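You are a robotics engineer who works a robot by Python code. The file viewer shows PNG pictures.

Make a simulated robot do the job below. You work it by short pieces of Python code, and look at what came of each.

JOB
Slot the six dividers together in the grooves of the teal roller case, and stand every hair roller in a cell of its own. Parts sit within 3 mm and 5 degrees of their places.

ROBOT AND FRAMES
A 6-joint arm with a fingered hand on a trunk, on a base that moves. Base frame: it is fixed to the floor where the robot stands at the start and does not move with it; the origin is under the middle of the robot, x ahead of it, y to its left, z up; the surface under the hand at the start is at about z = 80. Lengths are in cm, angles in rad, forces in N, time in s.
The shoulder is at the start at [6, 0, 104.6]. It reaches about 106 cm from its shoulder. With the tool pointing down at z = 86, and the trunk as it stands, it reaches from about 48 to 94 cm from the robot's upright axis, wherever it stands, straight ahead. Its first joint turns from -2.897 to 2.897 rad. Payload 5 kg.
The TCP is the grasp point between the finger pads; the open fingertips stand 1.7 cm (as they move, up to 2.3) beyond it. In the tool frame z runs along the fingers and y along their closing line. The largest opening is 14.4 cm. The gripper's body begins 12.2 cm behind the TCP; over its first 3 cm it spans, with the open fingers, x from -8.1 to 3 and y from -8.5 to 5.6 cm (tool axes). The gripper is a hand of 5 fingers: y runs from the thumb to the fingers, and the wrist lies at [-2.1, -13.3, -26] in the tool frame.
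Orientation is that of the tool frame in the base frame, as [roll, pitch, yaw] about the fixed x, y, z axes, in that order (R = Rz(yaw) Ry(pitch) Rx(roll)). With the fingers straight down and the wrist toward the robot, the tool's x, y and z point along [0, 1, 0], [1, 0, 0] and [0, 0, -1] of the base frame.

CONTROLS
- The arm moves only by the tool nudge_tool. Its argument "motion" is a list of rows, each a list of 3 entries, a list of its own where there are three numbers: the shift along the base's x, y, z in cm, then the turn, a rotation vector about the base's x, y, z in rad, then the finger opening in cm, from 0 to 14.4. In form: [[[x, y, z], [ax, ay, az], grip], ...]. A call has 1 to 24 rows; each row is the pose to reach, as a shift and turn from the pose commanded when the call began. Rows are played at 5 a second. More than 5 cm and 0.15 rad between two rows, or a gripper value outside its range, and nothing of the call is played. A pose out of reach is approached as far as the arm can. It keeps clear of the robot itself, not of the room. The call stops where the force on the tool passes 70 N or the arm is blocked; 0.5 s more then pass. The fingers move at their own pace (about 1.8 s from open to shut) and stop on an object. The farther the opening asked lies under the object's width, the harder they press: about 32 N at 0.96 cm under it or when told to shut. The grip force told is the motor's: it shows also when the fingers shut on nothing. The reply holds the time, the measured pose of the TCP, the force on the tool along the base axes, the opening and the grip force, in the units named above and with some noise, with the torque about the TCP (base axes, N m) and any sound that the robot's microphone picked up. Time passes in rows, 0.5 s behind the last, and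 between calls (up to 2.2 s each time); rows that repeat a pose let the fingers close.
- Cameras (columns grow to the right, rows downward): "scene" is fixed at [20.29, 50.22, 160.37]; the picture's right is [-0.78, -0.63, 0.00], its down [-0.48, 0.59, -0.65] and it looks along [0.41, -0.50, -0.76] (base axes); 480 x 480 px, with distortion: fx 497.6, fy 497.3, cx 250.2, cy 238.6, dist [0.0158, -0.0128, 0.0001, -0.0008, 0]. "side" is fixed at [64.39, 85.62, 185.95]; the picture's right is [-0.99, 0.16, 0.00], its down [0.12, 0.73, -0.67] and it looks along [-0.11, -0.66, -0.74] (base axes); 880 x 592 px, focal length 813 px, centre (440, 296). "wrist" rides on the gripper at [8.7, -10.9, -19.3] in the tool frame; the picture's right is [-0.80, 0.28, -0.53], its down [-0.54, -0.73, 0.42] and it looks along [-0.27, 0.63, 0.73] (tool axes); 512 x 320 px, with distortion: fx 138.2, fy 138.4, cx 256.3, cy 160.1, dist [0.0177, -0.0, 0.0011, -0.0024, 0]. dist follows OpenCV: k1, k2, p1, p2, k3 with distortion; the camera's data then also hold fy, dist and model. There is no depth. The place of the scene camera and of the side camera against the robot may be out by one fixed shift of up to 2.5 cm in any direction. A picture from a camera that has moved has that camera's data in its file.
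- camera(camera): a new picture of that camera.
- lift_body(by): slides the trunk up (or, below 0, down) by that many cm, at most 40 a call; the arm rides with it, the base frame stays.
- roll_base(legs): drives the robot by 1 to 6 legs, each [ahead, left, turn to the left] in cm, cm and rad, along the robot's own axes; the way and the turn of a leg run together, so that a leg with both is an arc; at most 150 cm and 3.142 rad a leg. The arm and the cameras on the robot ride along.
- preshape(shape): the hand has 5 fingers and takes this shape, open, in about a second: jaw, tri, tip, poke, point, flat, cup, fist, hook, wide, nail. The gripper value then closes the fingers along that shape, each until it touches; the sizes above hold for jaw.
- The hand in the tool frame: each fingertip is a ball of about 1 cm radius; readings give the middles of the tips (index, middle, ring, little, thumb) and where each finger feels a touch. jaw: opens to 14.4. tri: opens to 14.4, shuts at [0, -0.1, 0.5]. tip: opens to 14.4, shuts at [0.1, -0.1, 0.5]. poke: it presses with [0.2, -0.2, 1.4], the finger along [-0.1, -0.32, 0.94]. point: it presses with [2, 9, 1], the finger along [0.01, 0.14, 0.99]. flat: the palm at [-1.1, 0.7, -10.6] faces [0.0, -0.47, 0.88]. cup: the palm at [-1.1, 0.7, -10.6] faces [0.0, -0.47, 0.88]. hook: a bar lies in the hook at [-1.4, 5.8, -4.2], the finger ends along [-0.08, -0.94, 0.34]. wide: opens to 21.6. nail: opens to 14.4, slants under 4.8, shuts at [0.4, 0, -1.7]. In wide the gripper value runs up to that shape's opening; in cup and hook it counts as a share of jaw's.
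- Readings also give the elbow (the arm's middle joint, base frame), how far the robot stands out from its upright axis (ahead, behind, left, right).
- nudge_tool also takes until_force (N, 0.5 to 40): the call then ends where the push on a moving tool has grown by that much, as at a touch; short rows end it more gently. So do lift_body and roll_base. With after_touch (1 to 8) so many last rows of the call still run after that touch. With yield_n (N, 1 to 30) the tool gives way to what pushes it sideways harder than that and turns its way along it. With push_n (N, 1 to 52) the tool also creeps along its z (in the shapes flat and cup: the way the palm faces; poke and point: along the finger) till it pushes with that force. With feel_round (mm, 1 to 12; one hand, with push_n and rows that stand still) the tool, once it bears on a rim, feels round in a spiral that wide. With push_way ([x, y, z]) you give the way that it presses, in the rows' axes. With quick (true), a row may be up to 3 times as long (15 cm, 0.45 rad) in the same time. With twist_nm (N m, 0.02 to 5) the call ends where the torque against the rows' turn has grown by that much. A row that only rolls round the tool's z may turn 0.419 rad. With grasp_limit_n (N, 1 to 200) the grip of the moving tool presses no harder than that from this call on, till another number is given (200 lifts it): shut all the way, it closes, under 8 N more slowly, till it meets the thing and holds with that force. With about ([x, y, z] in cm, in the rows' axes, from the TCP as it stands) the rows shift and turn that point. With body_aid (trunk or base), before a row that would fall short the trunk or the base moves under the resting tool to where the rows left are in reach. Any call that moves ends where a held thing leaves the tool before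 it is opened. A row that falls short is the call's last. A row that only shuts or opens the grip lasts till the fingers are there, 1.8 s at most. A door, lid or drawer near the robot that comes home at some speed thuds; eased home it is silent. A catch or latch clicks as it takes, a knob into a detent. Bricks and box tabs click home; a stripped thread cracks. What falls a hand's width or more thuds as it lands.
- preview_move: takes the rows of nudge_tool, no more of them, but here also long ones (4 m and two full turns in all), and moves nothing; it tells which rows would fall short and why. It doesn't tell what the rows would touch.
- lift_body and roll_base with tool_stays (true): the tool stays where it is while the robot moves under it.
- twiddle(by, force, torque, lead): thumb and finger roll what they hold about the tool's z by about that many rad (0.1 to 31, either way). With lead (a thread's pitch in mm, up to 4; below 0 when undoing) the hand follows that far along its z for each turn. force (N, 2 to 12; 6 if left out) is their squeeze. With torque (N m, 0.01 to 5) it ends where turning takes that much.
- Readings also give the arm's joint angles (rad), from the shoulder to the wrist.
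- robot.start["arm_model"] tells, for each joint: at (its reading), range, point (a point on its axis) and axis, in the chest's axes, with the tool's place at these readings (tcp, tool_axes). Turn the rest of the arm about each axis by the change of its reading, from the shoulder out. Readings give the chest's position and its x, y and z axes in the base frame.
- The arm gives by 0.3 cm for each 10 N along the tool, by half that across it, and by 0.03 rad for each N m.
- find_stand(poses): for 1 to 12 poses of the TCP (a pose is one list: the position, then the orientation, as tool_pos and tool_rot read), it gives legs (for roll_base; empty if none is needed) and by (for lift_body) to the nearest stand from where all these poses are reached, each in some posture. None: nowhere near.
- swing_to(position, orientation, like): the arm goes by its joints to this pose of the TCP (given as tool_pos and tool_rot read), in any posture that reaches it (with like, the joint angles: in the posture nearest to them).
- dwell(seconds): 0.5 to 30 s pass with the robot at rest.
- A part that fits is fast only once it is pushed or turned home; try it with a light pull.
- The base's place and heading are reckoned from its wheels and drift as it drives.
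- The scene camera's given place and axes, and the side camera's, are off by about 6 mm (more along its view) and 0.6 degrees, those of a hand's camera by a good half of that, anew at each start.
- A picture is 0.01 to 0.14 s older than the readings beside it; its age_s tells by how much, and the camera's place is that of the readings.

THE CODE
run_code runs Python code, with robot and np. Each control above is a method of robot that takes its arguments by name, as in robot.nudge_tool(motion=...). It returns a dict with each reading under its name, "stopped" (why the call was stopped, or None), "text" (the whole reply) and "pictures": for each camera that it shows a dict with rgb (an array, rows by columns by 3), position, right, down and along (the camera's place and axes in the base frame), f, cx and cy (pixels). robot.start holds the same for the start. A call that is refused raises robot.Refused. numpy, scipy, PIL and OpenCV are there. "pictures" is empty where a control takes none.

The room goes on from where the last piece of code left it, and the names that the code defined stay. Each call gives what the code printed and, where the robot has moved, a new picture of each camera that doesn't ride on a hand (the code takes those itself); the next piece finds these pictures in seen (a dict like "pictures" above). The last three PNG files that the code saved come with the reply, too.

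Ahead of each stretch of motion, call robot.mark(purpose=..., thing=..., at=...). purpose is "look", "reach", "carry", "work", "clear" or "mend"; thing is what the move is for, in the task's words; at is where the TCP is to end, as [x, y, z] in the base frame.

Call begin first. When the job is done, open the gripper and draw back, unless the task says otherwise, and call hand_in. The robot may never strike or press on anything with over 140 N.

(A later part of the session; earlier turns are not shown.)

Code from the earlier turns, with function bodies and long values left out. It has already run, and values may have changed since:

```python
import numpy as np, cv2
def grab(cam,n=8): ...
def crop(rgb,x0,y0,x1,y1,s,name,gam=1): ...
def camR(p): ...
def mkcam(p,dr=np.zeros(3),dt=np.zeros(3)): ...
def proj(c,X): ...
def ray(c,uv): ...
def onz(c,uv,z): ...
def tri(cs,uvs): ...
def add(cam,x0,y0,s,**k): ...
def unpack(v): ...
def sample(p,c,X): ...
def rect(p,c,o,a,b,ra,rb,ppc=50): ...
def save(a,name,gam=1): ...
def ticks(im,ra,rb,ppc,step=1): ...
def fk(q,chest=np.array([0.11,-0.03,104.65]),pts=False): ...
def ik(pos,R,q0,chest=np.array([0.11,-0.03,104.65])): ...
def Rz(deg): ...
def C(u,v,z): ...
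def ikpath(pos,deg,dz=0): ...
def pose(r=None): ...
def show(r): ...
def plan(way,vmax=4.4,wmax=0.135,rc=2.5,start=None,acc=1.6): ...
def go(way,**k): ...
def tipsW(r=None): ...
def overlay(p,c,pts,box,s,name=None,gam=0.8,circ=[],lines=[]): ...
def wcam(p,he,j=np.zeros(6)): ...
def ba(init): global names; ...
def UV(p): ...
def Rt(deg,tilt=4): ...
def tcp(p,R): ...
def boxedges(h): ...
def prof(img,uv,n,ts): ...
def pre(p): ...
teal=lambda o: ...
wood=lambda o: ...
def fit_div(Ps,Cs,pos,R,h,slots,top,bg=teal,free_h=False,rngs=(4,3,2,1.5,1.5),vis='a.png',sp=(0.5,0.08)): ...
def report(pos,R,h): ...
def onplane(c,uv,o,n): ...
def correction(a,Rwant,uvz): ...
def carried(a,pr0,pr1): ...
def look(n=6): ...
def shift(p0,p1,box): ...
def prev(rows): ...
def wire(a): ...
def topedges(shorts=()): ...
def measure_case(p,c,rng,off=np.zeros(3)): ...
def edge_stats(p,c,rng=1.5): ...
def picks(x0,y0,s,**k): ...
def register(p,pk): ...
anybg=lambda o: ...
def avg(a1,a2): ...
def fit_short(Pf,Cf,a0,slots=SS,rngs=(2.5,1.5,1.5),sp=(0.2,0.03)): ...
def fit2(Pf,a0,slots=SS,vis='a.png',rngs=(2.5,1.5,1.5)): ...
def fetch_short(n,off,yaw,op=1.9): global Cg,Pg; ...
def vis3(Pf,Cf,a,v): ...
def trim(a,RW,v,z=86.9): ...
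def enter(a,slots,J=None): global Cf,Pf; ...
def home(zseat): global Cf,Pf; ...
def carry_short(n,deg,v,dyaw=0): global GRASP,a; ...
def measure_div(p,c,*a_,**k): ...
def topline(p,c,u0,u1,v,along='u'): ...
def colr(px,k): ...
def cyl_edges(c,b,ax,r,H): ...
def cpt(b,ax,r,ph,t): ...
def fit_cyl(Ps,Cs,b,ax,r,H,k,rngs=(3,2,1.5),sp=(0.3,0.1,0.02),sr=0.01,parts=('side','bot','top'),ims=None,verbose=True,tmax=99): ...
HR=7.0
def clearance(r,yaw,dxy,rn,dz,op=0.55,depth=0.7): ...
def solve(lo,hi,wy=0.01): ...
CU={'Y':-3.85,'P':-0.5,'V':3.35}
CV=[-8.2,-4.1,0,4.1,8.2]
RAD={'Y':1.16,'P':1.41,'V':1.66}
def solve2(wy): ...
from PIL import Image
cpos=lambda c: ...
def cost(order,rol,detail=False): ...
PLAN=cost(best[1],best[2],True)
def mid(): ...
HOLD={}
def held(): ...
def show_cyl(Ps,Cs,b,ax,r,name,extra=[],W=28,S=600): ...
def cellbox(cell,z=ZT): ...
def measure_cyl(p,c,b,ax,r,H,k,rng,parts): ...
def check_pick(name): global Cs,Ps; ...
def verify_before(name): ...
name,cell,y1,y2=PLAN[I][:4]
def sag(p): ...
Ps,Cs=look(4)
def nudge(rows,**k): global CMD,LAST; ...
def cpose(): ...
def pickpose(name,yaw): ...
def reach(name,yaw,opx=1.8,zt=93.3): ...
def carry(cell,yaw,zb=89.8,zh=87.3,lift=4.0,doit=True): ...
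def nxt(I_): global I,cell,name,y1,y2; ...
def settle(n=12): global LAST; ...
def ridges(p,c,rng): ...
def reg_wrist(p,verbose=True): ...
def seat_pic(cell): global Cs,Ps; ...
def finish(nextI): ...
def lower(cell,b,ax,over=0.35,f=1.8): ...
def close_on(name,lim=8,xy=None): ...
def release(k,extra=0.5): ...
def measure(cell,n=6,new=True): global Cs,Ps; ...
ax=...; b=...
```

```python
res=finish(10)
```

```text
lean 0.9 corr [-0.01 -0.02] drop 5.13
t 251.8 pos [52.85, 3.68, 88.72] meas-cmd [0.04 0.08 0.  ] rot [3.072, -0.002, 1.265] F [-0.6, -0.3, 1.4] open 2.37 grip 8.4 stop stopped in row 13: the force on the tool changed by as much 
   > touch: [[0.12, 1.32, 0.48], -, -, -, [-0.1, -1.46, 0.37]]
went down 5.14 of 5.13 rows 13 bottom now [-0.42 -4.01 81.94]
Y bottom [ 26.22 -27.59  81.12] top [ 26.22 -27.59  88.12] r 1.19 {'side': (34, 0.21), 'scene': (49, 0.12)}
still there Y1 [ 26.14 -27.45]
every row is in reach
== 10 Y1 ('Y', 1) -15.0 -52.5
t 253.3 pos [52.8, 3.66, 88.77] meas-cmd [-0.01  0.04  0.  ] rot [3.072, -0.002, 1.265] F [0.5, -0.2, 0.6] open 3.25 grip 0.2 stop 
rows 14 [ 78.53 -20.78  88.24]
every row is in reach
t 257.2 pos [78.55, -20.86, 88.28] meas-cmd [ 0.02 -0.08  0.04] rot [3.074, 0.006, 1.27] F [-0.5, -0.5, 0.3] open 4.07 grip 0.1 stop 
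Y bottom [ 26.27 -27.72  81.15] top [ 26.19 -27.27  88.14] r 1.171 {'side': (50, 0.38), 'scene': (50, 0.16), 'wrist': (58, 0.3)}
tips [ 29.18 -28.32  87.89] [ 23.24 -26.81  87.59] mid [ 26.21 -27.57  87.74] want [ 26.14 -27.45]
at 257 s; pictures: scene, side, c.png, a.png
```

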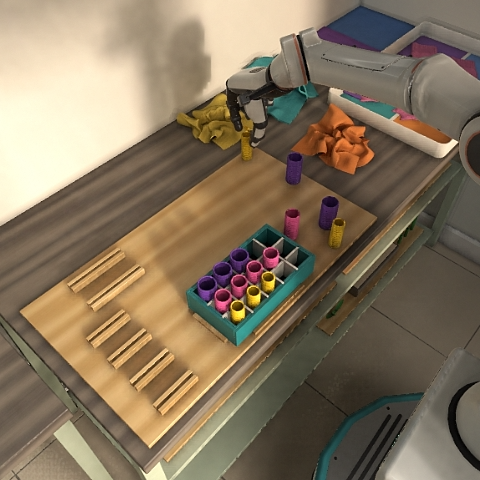

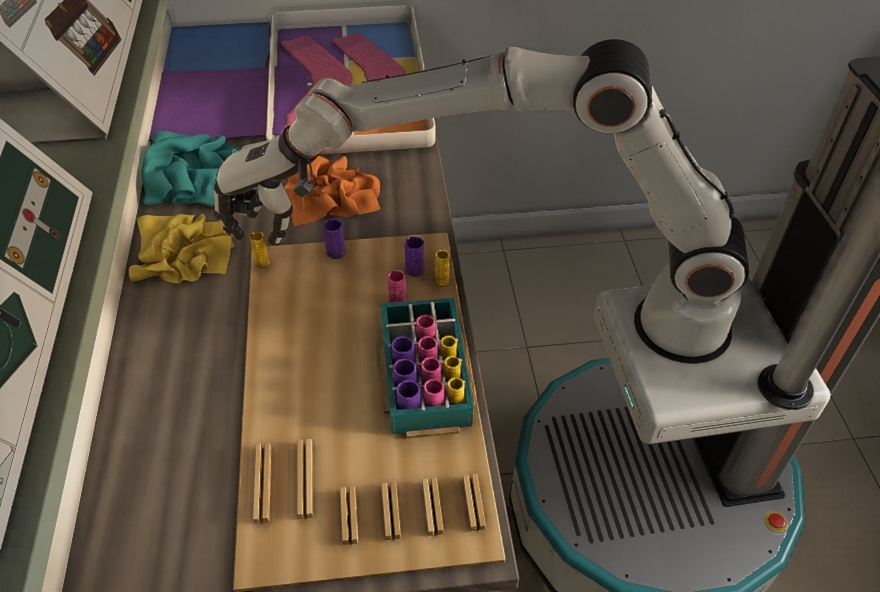

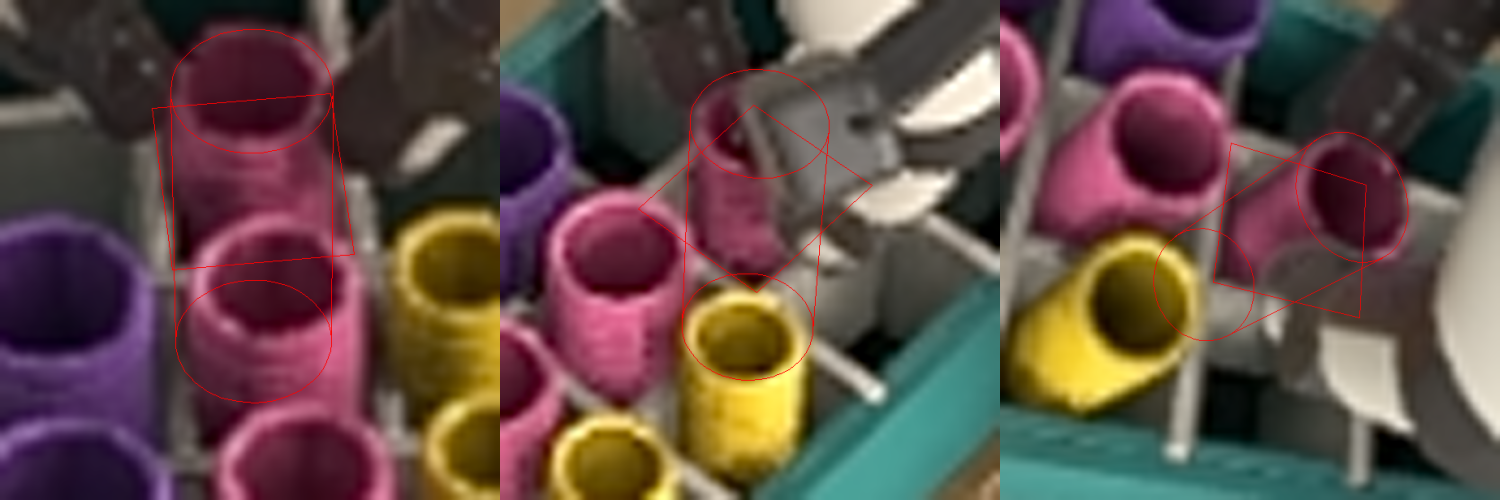

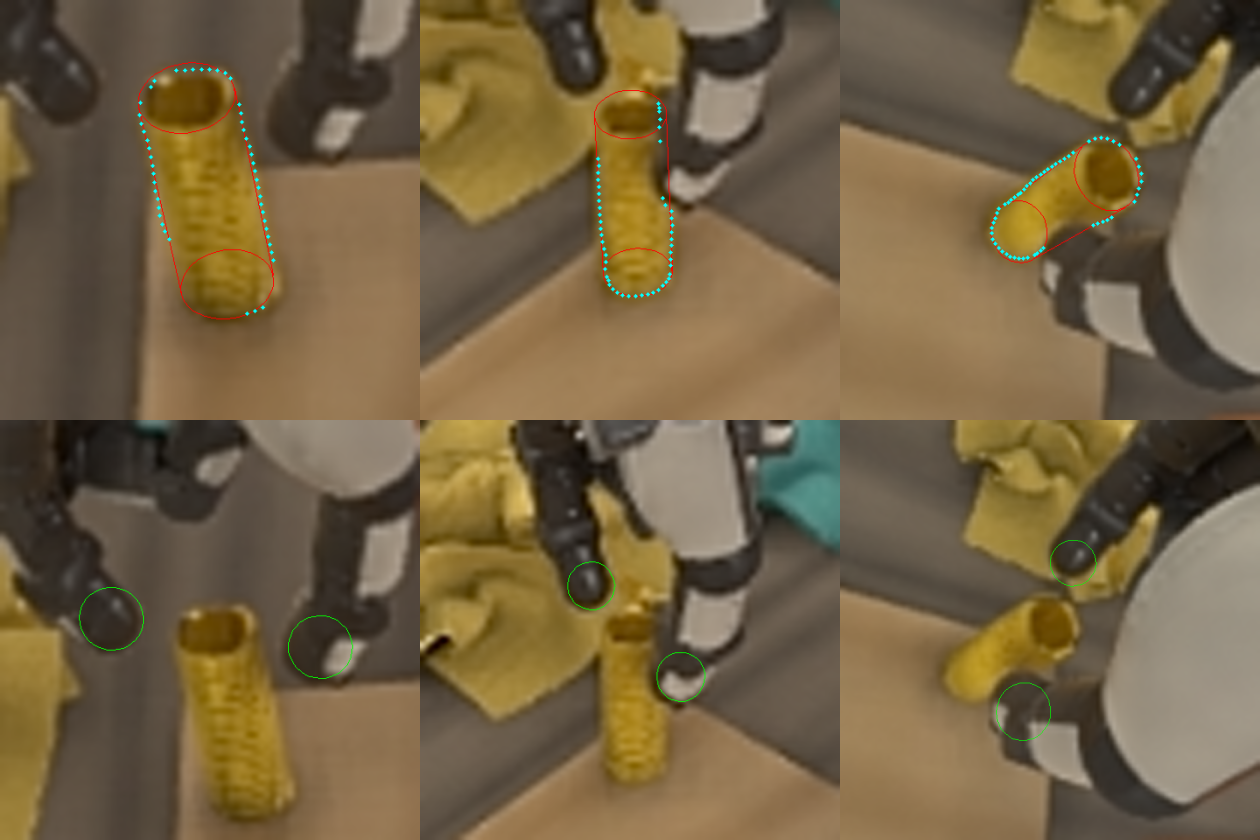

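```python
if close_on(name,xy=(26.18,-27.42)):
    if carry(cell,y2): b,ax,st=measure(cell)
```

```text
t 259.1 pos [78.6, -20.86, 87.97] meas-cmd [ 0.03 -0.1  -0.15] rot [3.074, 0.004, 1.269] F [-0.1, 0.1, -0.1] open 2.03 grip 7.1 stop 
   > touch: [[-0.02, 0.99, 0.53], -, -, -, [-0.05, -1.31, 0.39]]
tips [ 28.15 -28.05  87.46] [ 24.21 -27.02  87.38] mid [ 26.18 -27.53  87.42] want [ 26.18 -27.42]
rows 16
every row is in reach
t 263.4 pos [49.32, 3.71, 94.01] meas-cmd [-0.05  0.12  0.06] rot [3.072, 0.001, 0.612] F [-0.7, 0.7, -0.1] open 1.9 grip 8.0 stop 
   > touch: [[-0.01, 0.96, 0.47], -, -, -, [-0.1, -1.24, 0.5]]
wrist reg 12 [-0.03  0.03  0.07] [-0.07 -0.06 -0.05] med 0.09
expected bottom [-3.93 -4.03 87.36] top [-3.95 -4.03 94.36] cell -3.85 -4.1
Y bottom [-4.06 -4.3  87.22] top [-3.93 -3.8  94.2 ] r 1.166 {'side': (22, 0.21), 'scene': (25, 0.26), 'wrist': (39, 0.17)}
Y bottom [-4.05 -4.24 87.26] top [-4.06 -4.24 94.26] r 1.169 {'side': (18, 0.21), 'scene': (24, 0.21), 'wrist': (25, 0.16)}
Y bottom [-4.03 -4.15 87.41] top [-3.95 -3.67 94.39] r 1.162 {'side': (22, 0.26), 'wrist': (39, 0.11)}
at 263 s; pictures: scene, side, a.png, b.png
```

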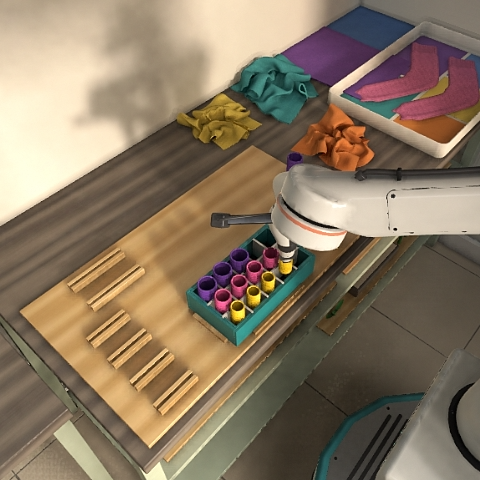

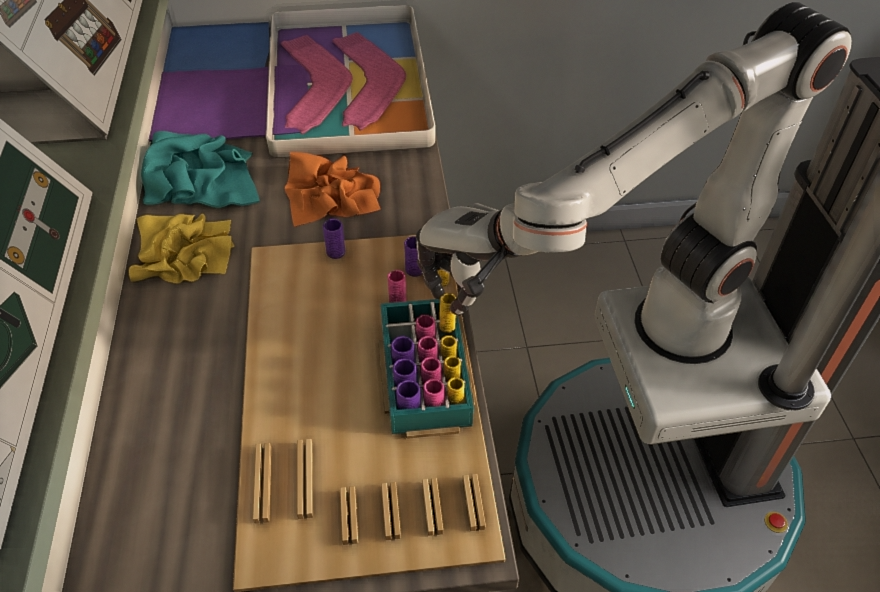

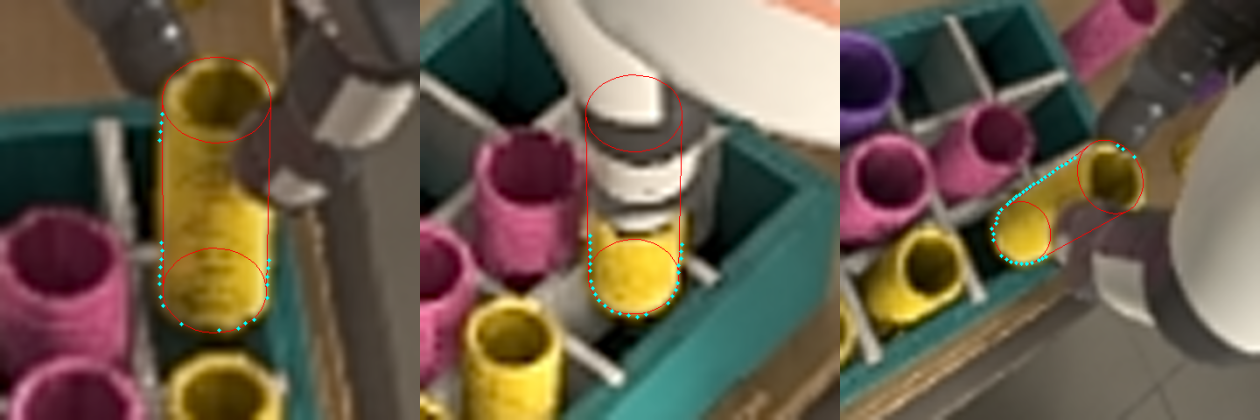

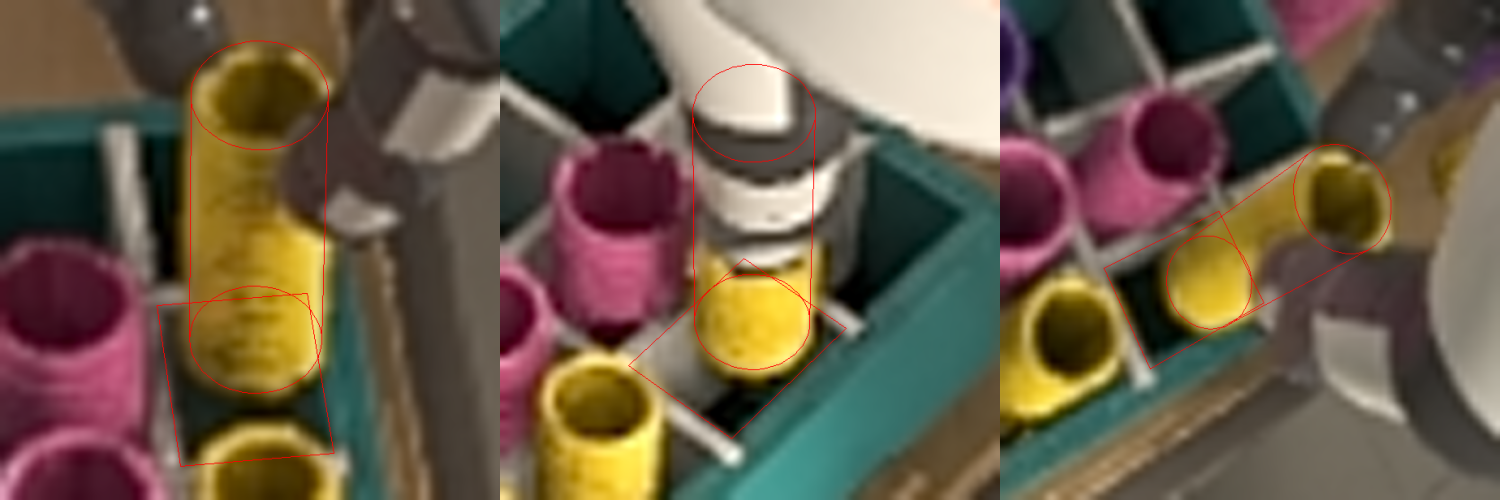

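```python
b=C(-4.04,-4.27,87.3); ax=C(-4.03,-3.87,94.3)-b; ax/=np.linalg.norm(ax)
res=finish(11)
```

```text
lean 2.2 corr [ 0.13 -0.03] drop 5.35
t 267.0 pos [49.34, 3.58, 88.87] meas-cmd [-0.11  0.02  0.  ] rot [3.096, -0.024, 0.612] F [0.1, -0.7, -0.1] open 1.91 grip 7.8 stop stopped in row 11: the force on the tool changed by as much 
   > touch: [[-0.12, 0.97, 0.55], -, -, -, [0.08, -1.31, 0.47]]
went down 5.14 of 5.35 rows 13 bottom now [-3.98 -4.13 82.16]
few ridges 8
V bottom [ 13.14 -28.83  81.12] top [ 13.13 -28.78  88.12] r 1.684 {'side': (70, 0.31), 'scene': (75, 0.2)}
still there V1 [ 13.11 -28.74]
every row is in reach
== 11 V1 ('V', 1) 0.0 45.0
t 268.3 pos [49.52, 3.54, 88.82] meas-cmd [ 0.05 -0.01 -0.1 ] rot [3.095, -0.024, 0.611] F [-0.1, 0.1, -0.6] open 2.82 grip 0.0 stop 
rows 13 [ 65.47 -21.5   88.1 ]
every row is in reach
t 272.1 pos [65.48, -21.48, 88.21] meas-cmd [0.01 0.02 0.11] rot [3.073, 0.001, 1.528] F [-0.3, -0.2, 0.1] open 5.0 grip 0.1 stop 
V bottom [ 13.19 -28.88  81.13] top [ 13.08 -28.64  88.13] r 1.666 {'side': (74, 0.29), 'scene': (75, 0.19), 'wrist': (60, 0.2)}
tips [ 16.84 -28.78  87.92] [  9.57 -28.73  87.61] mid [ 13.21 -28.76  87.77] want [ 13.11 -28.74]
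at 272 s; pictures: scene, side, c.png, a.png
```

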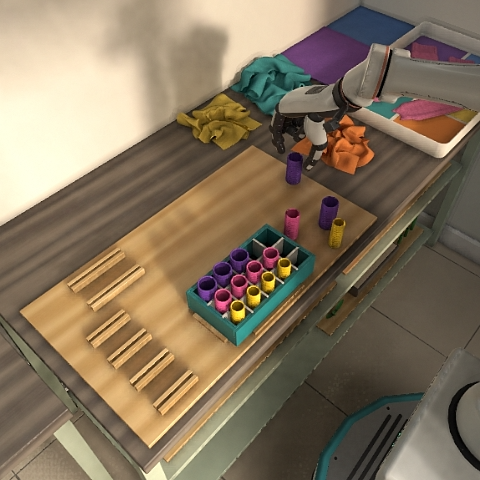

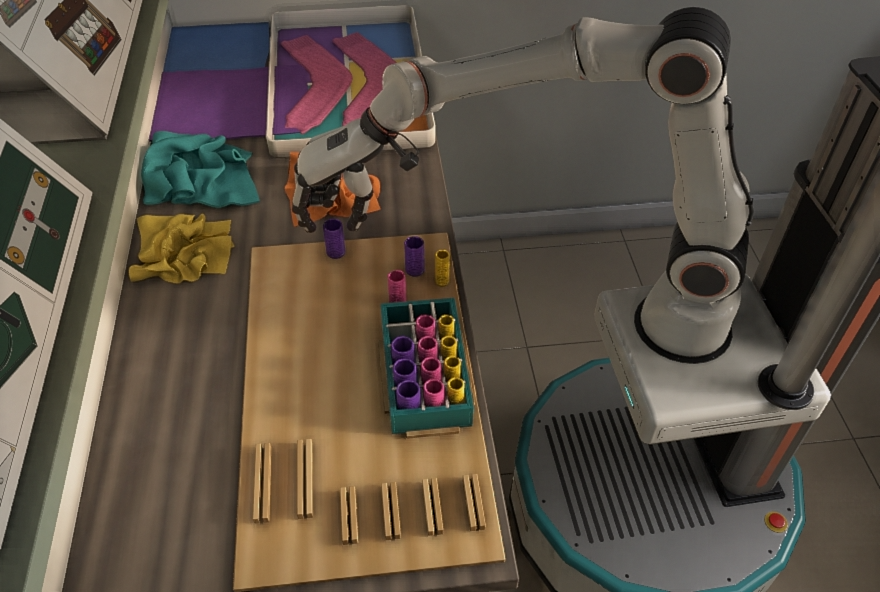

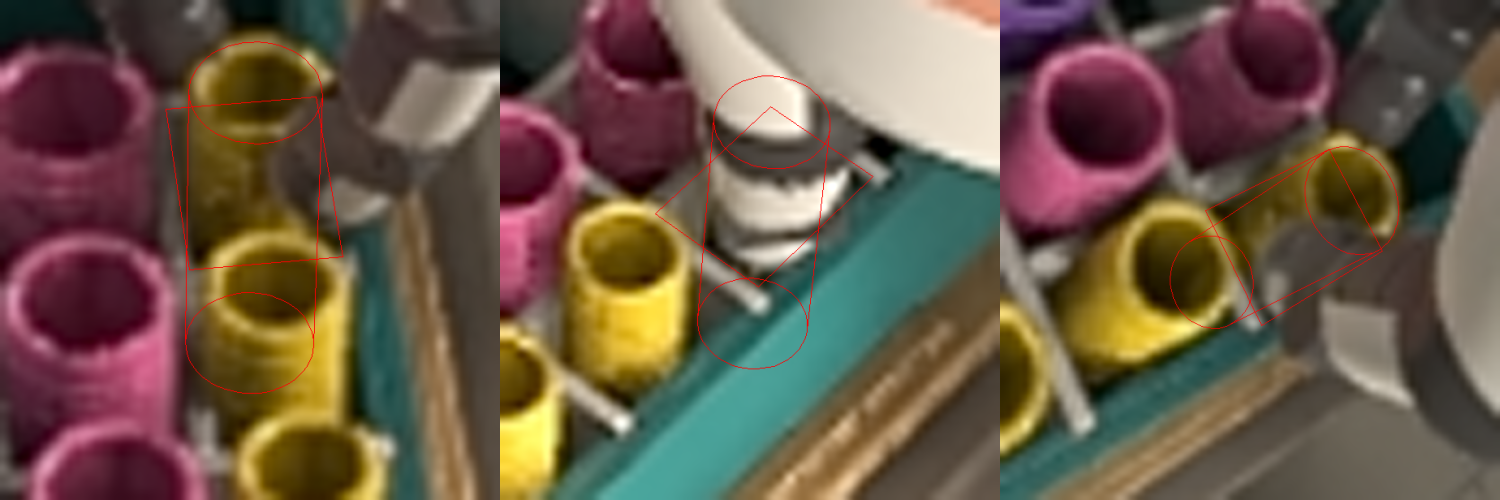

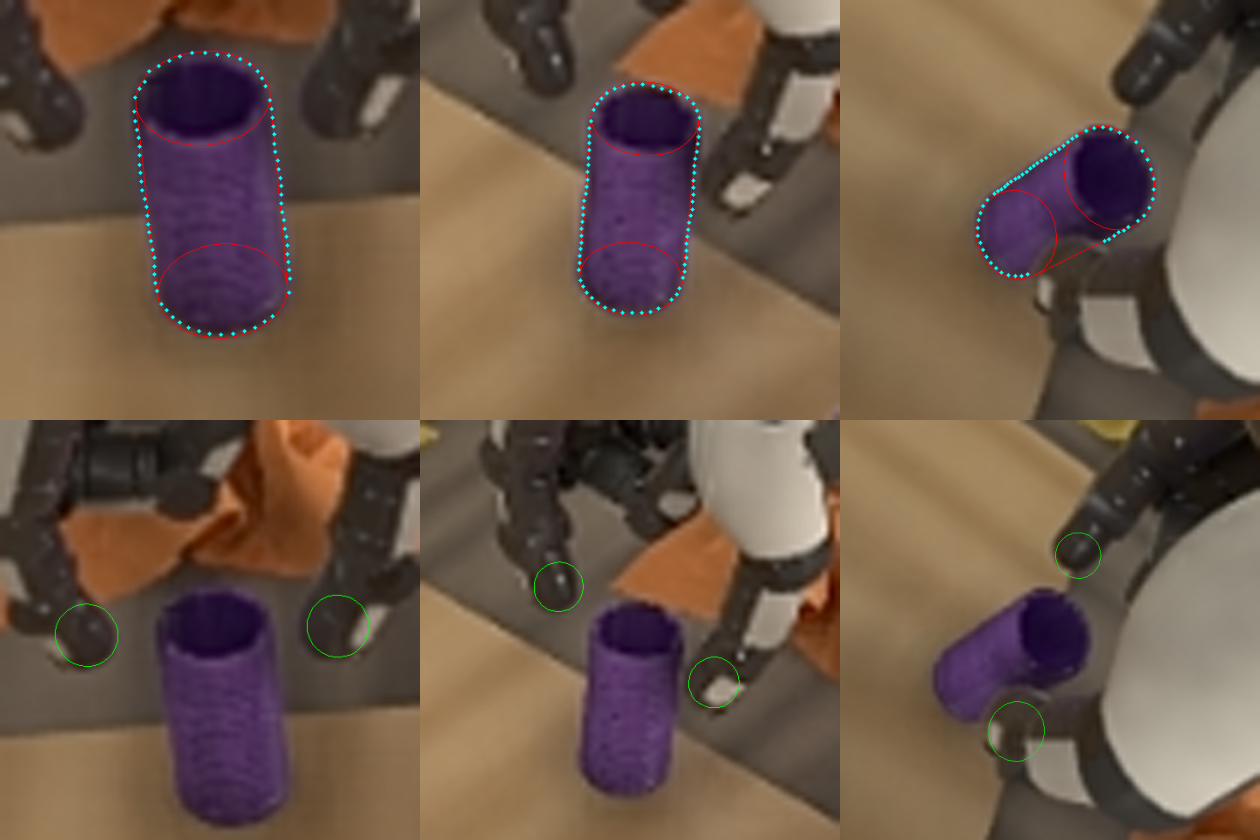

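```python
if close_on(name,xy=(13.12,-28.7)):
    if carry(cell,y2): b,ax,st=measure(cell)
```

```text
t 273.6 pos [65.48, -21.48, 88.2] meas-cmd [0.01 0.01 0.1 ] rot [3.073, 0.001, 1.528] F [0.0, -1.0, 0.2] open 2.97 grip 8.2 stop 
   > mean force: [0.04, -0.1, 0.19]
   > touch: [[0.1, 1.56, 0.47], -, -, -, [-0.17, -1.77, 0.54]]
tips [ 15.6  -28.74  87.83] [ 10.57 -28.8   87.59] mid [ 13.08 -28.77  87.71] want [ 13.12 -28.7 ]
rows 14
every row is in reach
t 276.8 pos [56.5, 3.68, 94.27] meas-cmd [-0.2  0.1 -0. ] rot [3.072, 0.001, 2.321] F [0.4, 0.0, -0.5] open 2.92 grip 8.0 stop 
   > touch: [[0.08, 1.51, 0.45], -, -, -, [-0.11, -1.8, 0.54]]
wrist reg 12 [-0.02 -0.06 -0.01] [ 0.07 -0.05  0.15] med 0.05
expected bottom [ 3.1  -4.05 87.3 ] top [ 3.1  -4.06 94.3 ] cell 3.35 -4.1
V bottom [ 3.32 -4.13 87.36] top [ 3.17 -4.09 94.35] r 1.66 {'side': (46, 0.27), 'scene': (72, 0.26), 'wrist': (53, 0.16)}
V bottom [ 3.29 -4.12 87.46] top [ 3.28 -4.13 94.46] r 1.663 {'side': (26, 0.34), 'scene': (28, 0.26), 'wrist': (22, 0.09)}
V bottom [ 3.31 -4.11 87.36] top [ 3.19 -4.11 94.36] r 1.662 {'side': (45, 0.28), 'wrist': (53, 0.11)}
at 277 s; pictures: scene, side, a.png, b.png
```

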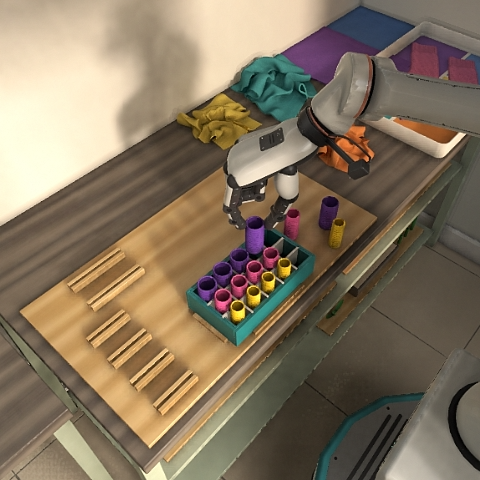

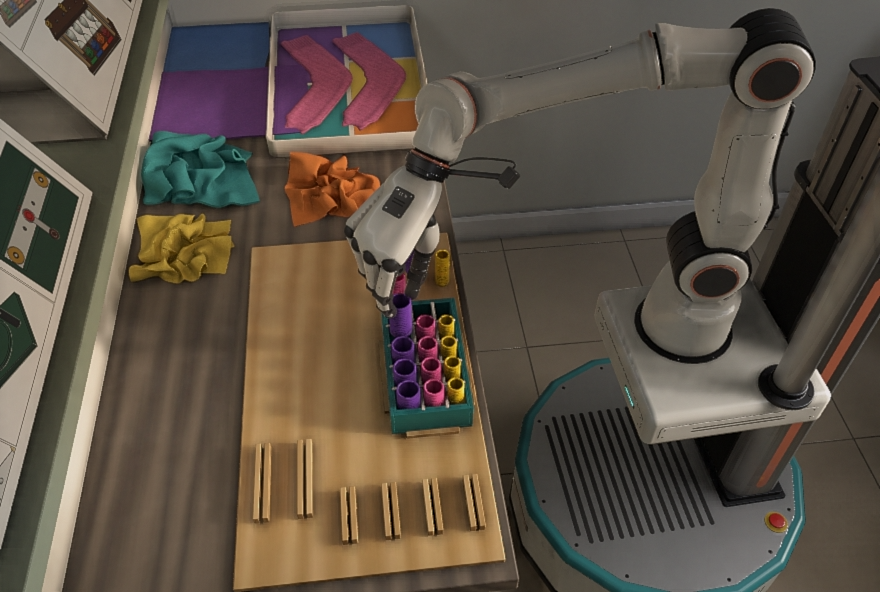

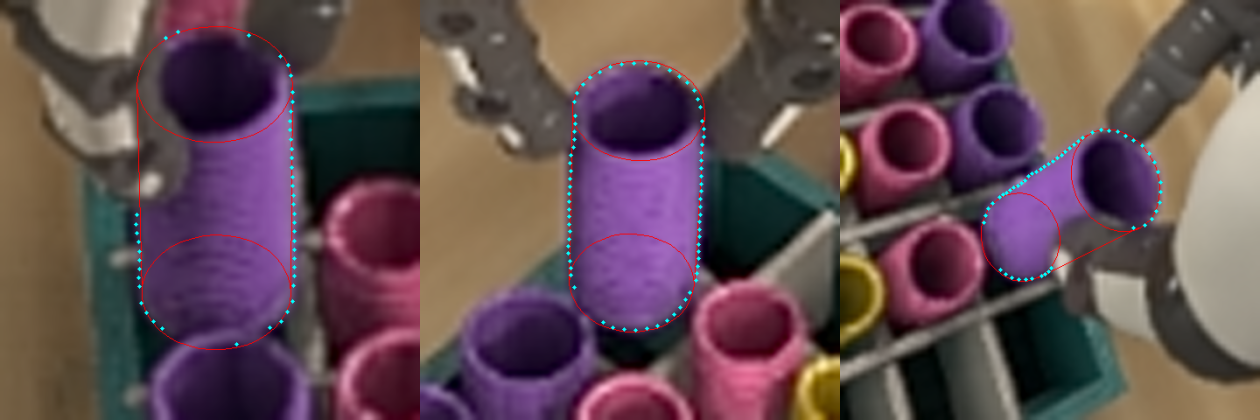

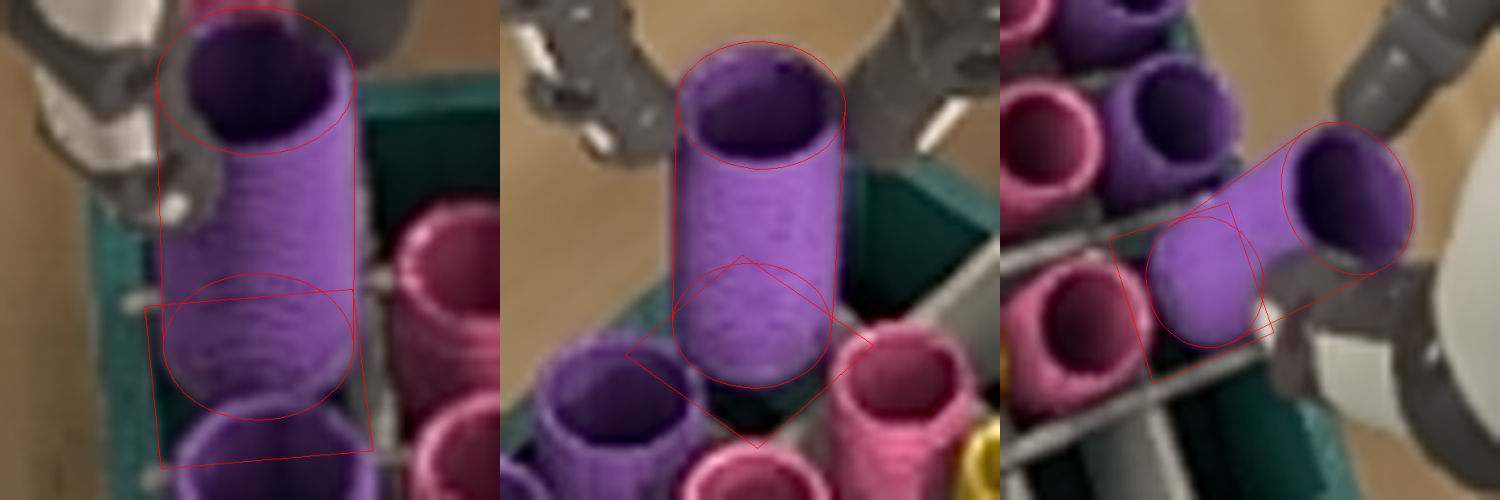

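```python
res=finish(12)
```

```text
lean 1.2 corr [-0.04  0.05] drop 5.4
t 280.6 pos [56.52, 3.51, 89.02] meas-cmd [-0.1  -0.08  0.  ] rot [3.072, 0.001, 2.321] F [-0.5, -0.2, 0.3] open 2.95 grip 7.8 stop stopped in row 13: the force on the tool changed by as much 
   > touch: [[0.1, 1.53, 0.52], -, -, -, [0.01, -1.83, 0.49]]
went down 5.25 of 5.4 rows 13 bottom now [ 3.32 -4.25 82.1 ]
few ridges 8
P bottom [  2.77 -15.48  81.12] top [  2.77 -15.48  88.12] r 1.104 {'side': (4, 0.56), 'scene': (53, 0.19)}
still there P3 [  3.04 -15.27]
every row is in reach
== 12 P3 ('P', 0) 7.5 7.5
t 282.1 pos [56.59, 3.8, 88.94] meas-cmd [-0.02  0.15 -0.13] rot [3.072, 0.001, 2.321] F [0.3, -0.5, -0.1] open 3.7 grip 0.0 stop 
rows 11 [55.97 -7.6  87.94]
every row is in reach
t 284.8 pos [55.97, -7.56, 87.86] meas-cmd [-0.    0.04 -0.08] rot [3.072, -0.002, 1.656] F [0.8, -0.6, 1.2] open 4.38 grip 0.0 stop 
P bottom [  3.11 -15.51  80.96] top [  3.05 -15.33  87.96] r 1.398 {'side': (57, 0.28), 'scene': (67, 0.2), 'wrist': (66, 0.27)}
tips [  6.47 -14.61  87.45] [ -0.22 -15.67  87.19] mid [  3.13 -15.14  87.32] want [  3.04 -15.27]
at 285 s; pictures: scene, side, c.png, a.png
```

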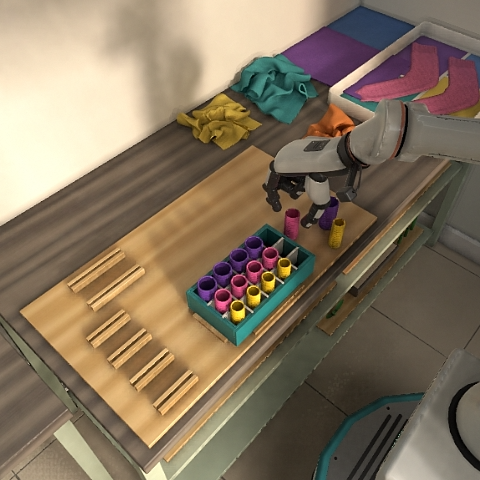

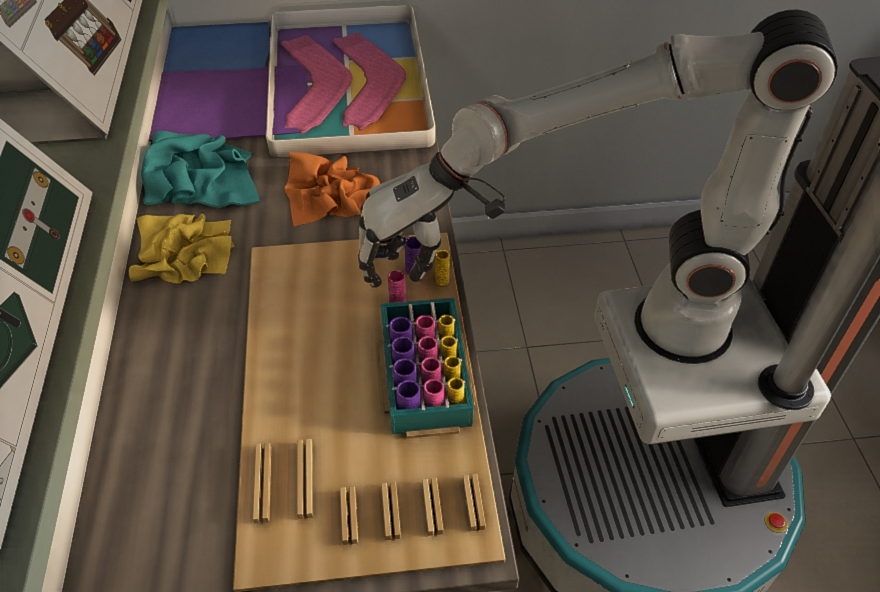

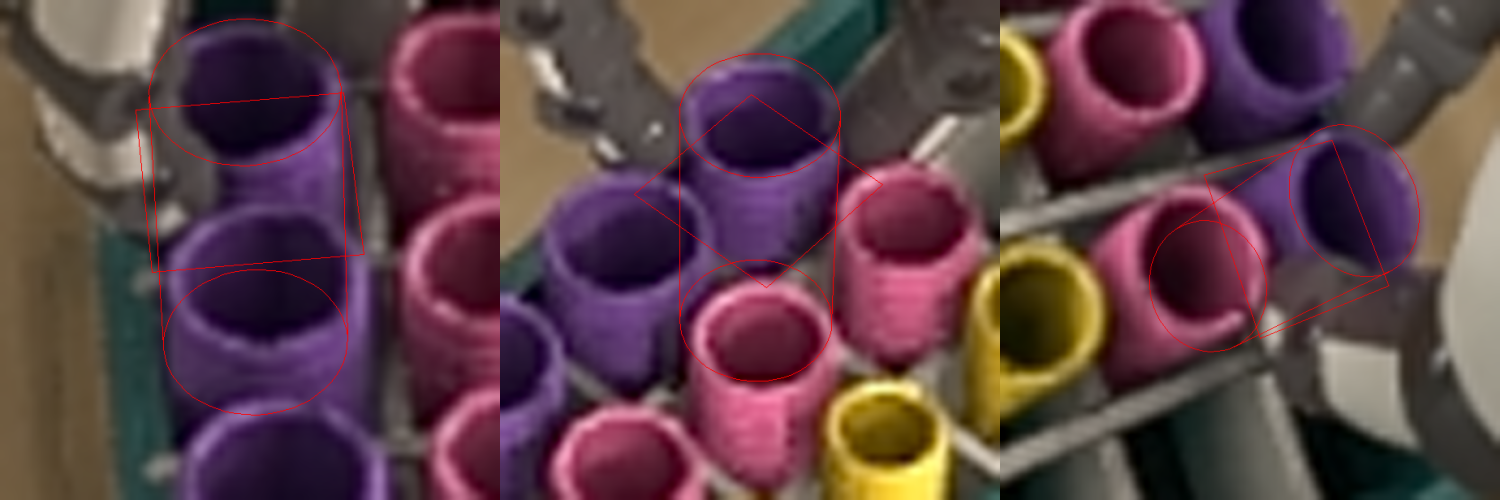

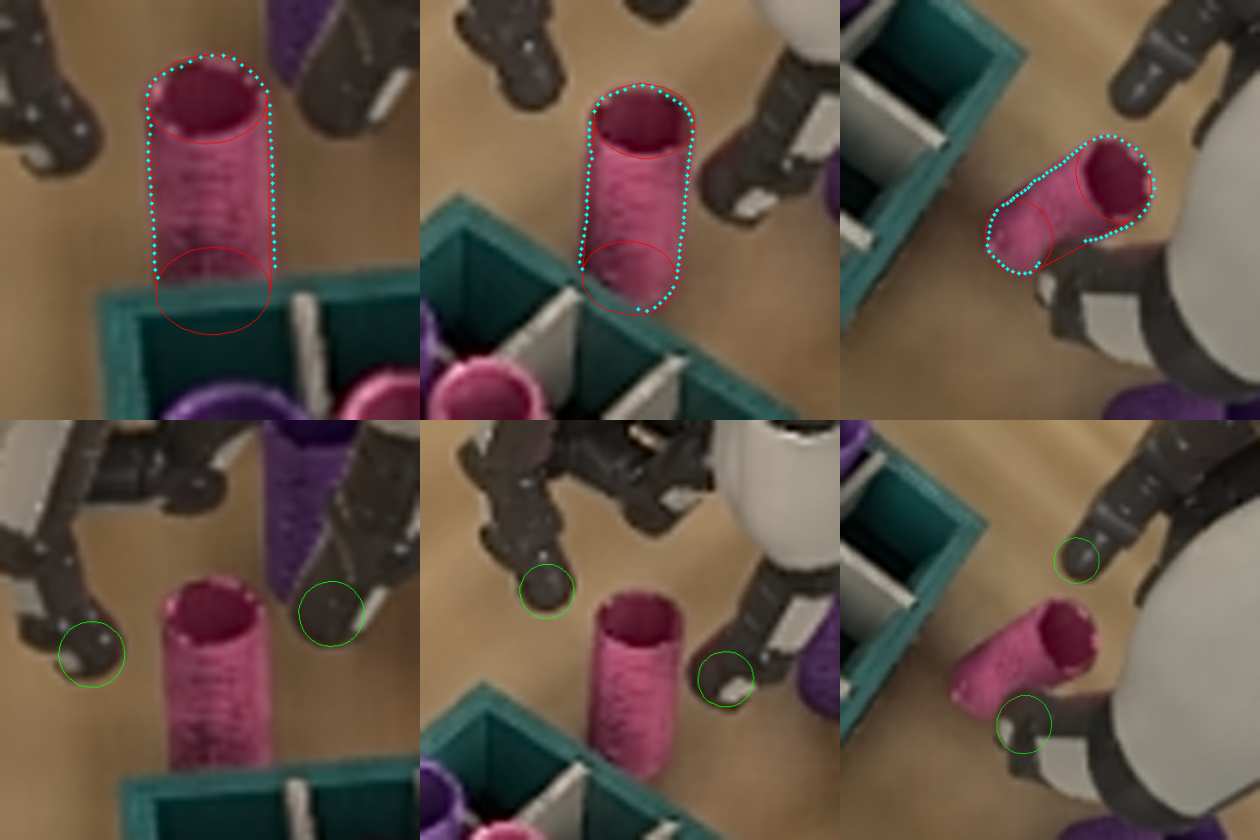

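```python
if close_on(name,xy=(3.05,-15.32)):
    if carry(cell,y2,zb=88.2): b,ax,st=measure(cell)
```

```text
t 286.3 pos [56.01, -7.54, 87.91] meas-cmd [ 0.03  0.04 -0.03] rot [3.072, -0.002, 1.656] F [0.6, -0.5, 0.2] open 2.45 grip 7.9 stop 
   > mean force: [-0.07, -0.03, 0.06]
   > touch: [[0.02, 1.38, 0.49], -, -, -, [0.07, -1.59, 0.57]]
tips [  5.23 -14.93  87.49] [  0.78 -15.65  87.36] mid [  3.01 -15.29  87.42] want [  3.05 -15.32]
rows 8
every row is in reach
t 289.0 pos [52.69, -0.34, 94.15] meas-cmd [-0.02 -0.01  0.06] rot [3.075, -0.004, 1.661] F [-0.1, -0.8, -0.4] open 2.39 grip 7.9 stop 
   > touch: [[0.0, 1.3, 0.47], -, -, -, [0.13, -1.65, 0.56]]
few ridges 8
expected bottom [-0.59 -8.25 87.36] top [-0.57 -8.27 94.36] cell -0.5 -8.2
P bottom [-0.48 -8.26 87.13] top [-0.5  -8.04 94.12] r 1.422 {'side': (61, 0.25), 'scene': (65, 0.26), 'wrist': (57, 0.27)}
P bottom [-0.51 -8.17 87.35] top [-0.47 -8.15 94.35] r 1.449 {'side': (25, 0.26), 'scene': (29, 0.24), 'wrist': (28, 0.38)}
P bottom [-0.52 -8.27 87.09] top [-0.5  -8.11 94.09] r 1.43 {'side': (62, 0.26), 'wrist': (58, 0.19)}
at 289 s; pictures: scene, side, a.png, b.png
```

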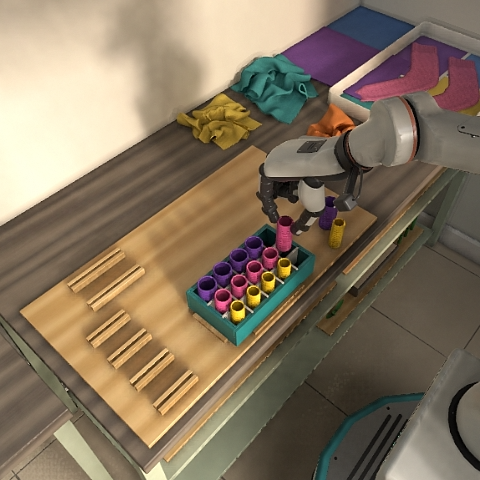

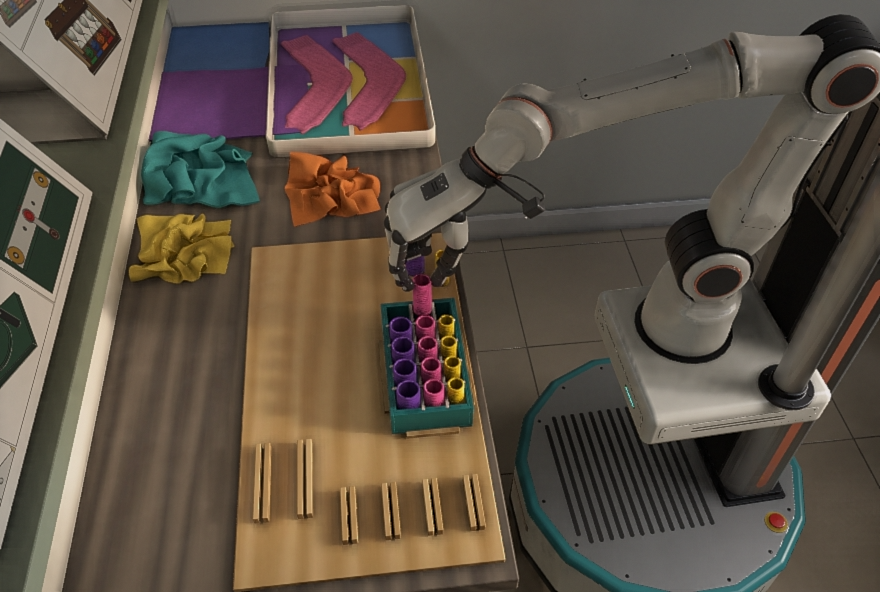

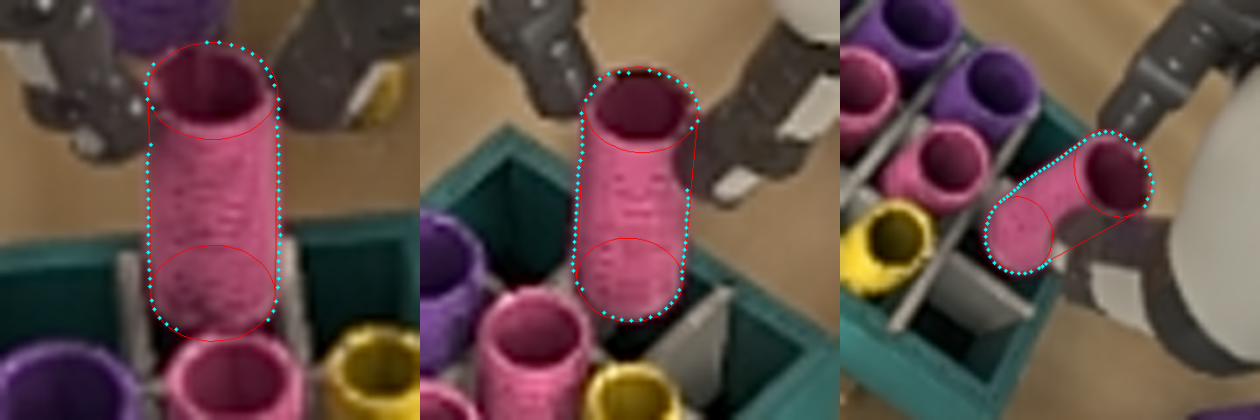

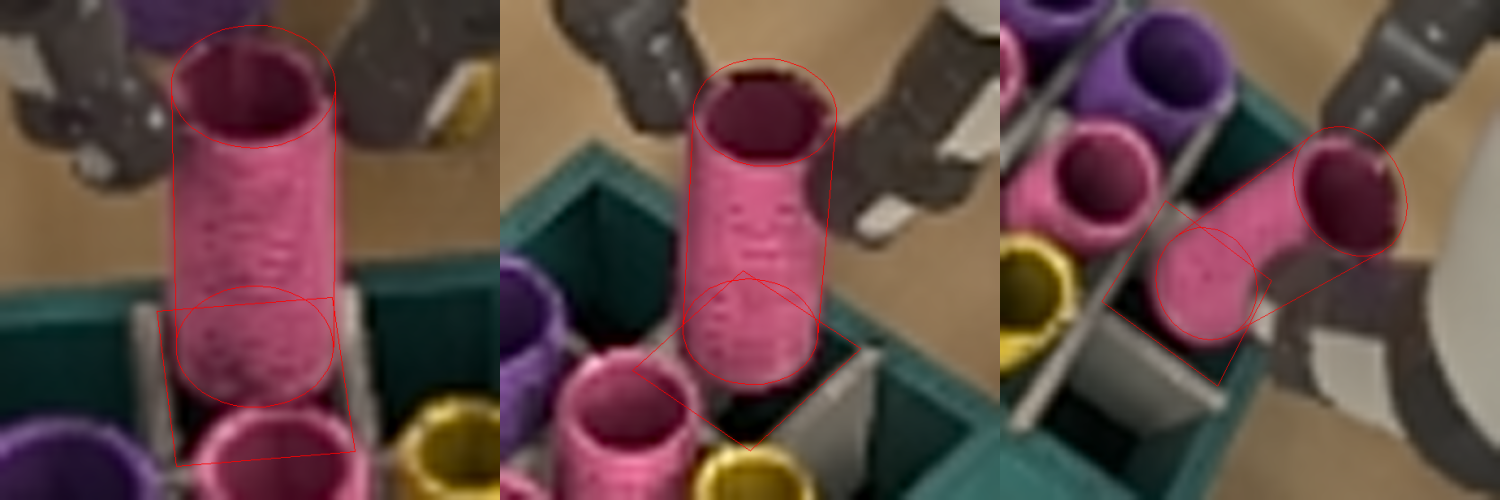

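```python
b[2]=87.28
PLAN[13]=('V2',('V',0),30.0,45.0); PLAN[14]=('Y2',('Y',0),-15.0,-52.5)
res=finish(13)
```

```text
lean 0.5 corr [ 0.   -0.03] drop 5.33
t 292.9 pos [52.64, -0.5, 88.84] meas-cmd [-0.05 -0.1   0.  ] rot [3.075, -0.002, 1.661] F [0.2, -0.4, 1.3] open 2.46 grip 7.9 stop stopped in row 13: the force on the tool changed by as much 
   > touch: [[-0.03, 1.14, 0.55], -, -, -, [0.18, -1.57, 0.45]]
went down 5.31 of 5.33 rows 13 bottom now [-0.56 -8.35 81.97]
V bottom [ -0.75 -22.98  81.12] top [ -0.75 -22.98  88.12] r 1.537 {'scene': (28, 0.23)}
still there V2 [ -0.6  -22.81]
every row is in reach
== 13 V2 ('V', 0) 30.0 45.0
t 294.2 pos [52.67, -0.47, 88.89] meas-cmd [-0.01 -0.05  0.  ] rot [3.075, -0.002, 1.661] F [0.4, 1.1, -0.4] open 3.34 grip 0.0 stop 
rows 9 [ 52.02 -14.93  87.94]
every row is in reach
t 296.5 pos [52.16, -14.9, 87.92] meas-cmd [ 0.14  0.03 -0.02] rot [3.07, 0.001, 2.052] F [0.9, 0.0, -0.3] open 4.97 grip 0.0 stop 
V bottom [ -0.6  -22.83  81.17] top [ -0.61 -22.75  88.17] r 1.656 {'side': (69, 0.32), 'scene': (63, 0.26), 'wrist': (63, 0.22)}
tips [  2.78 -20.89  87.63] [ -3.5  -24.69  87.26] mid [ -0.36 -22.79  87.45] want [ -0.6  -22.81]
at 296 s; pictures: scene, side, c.png, a.png
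```

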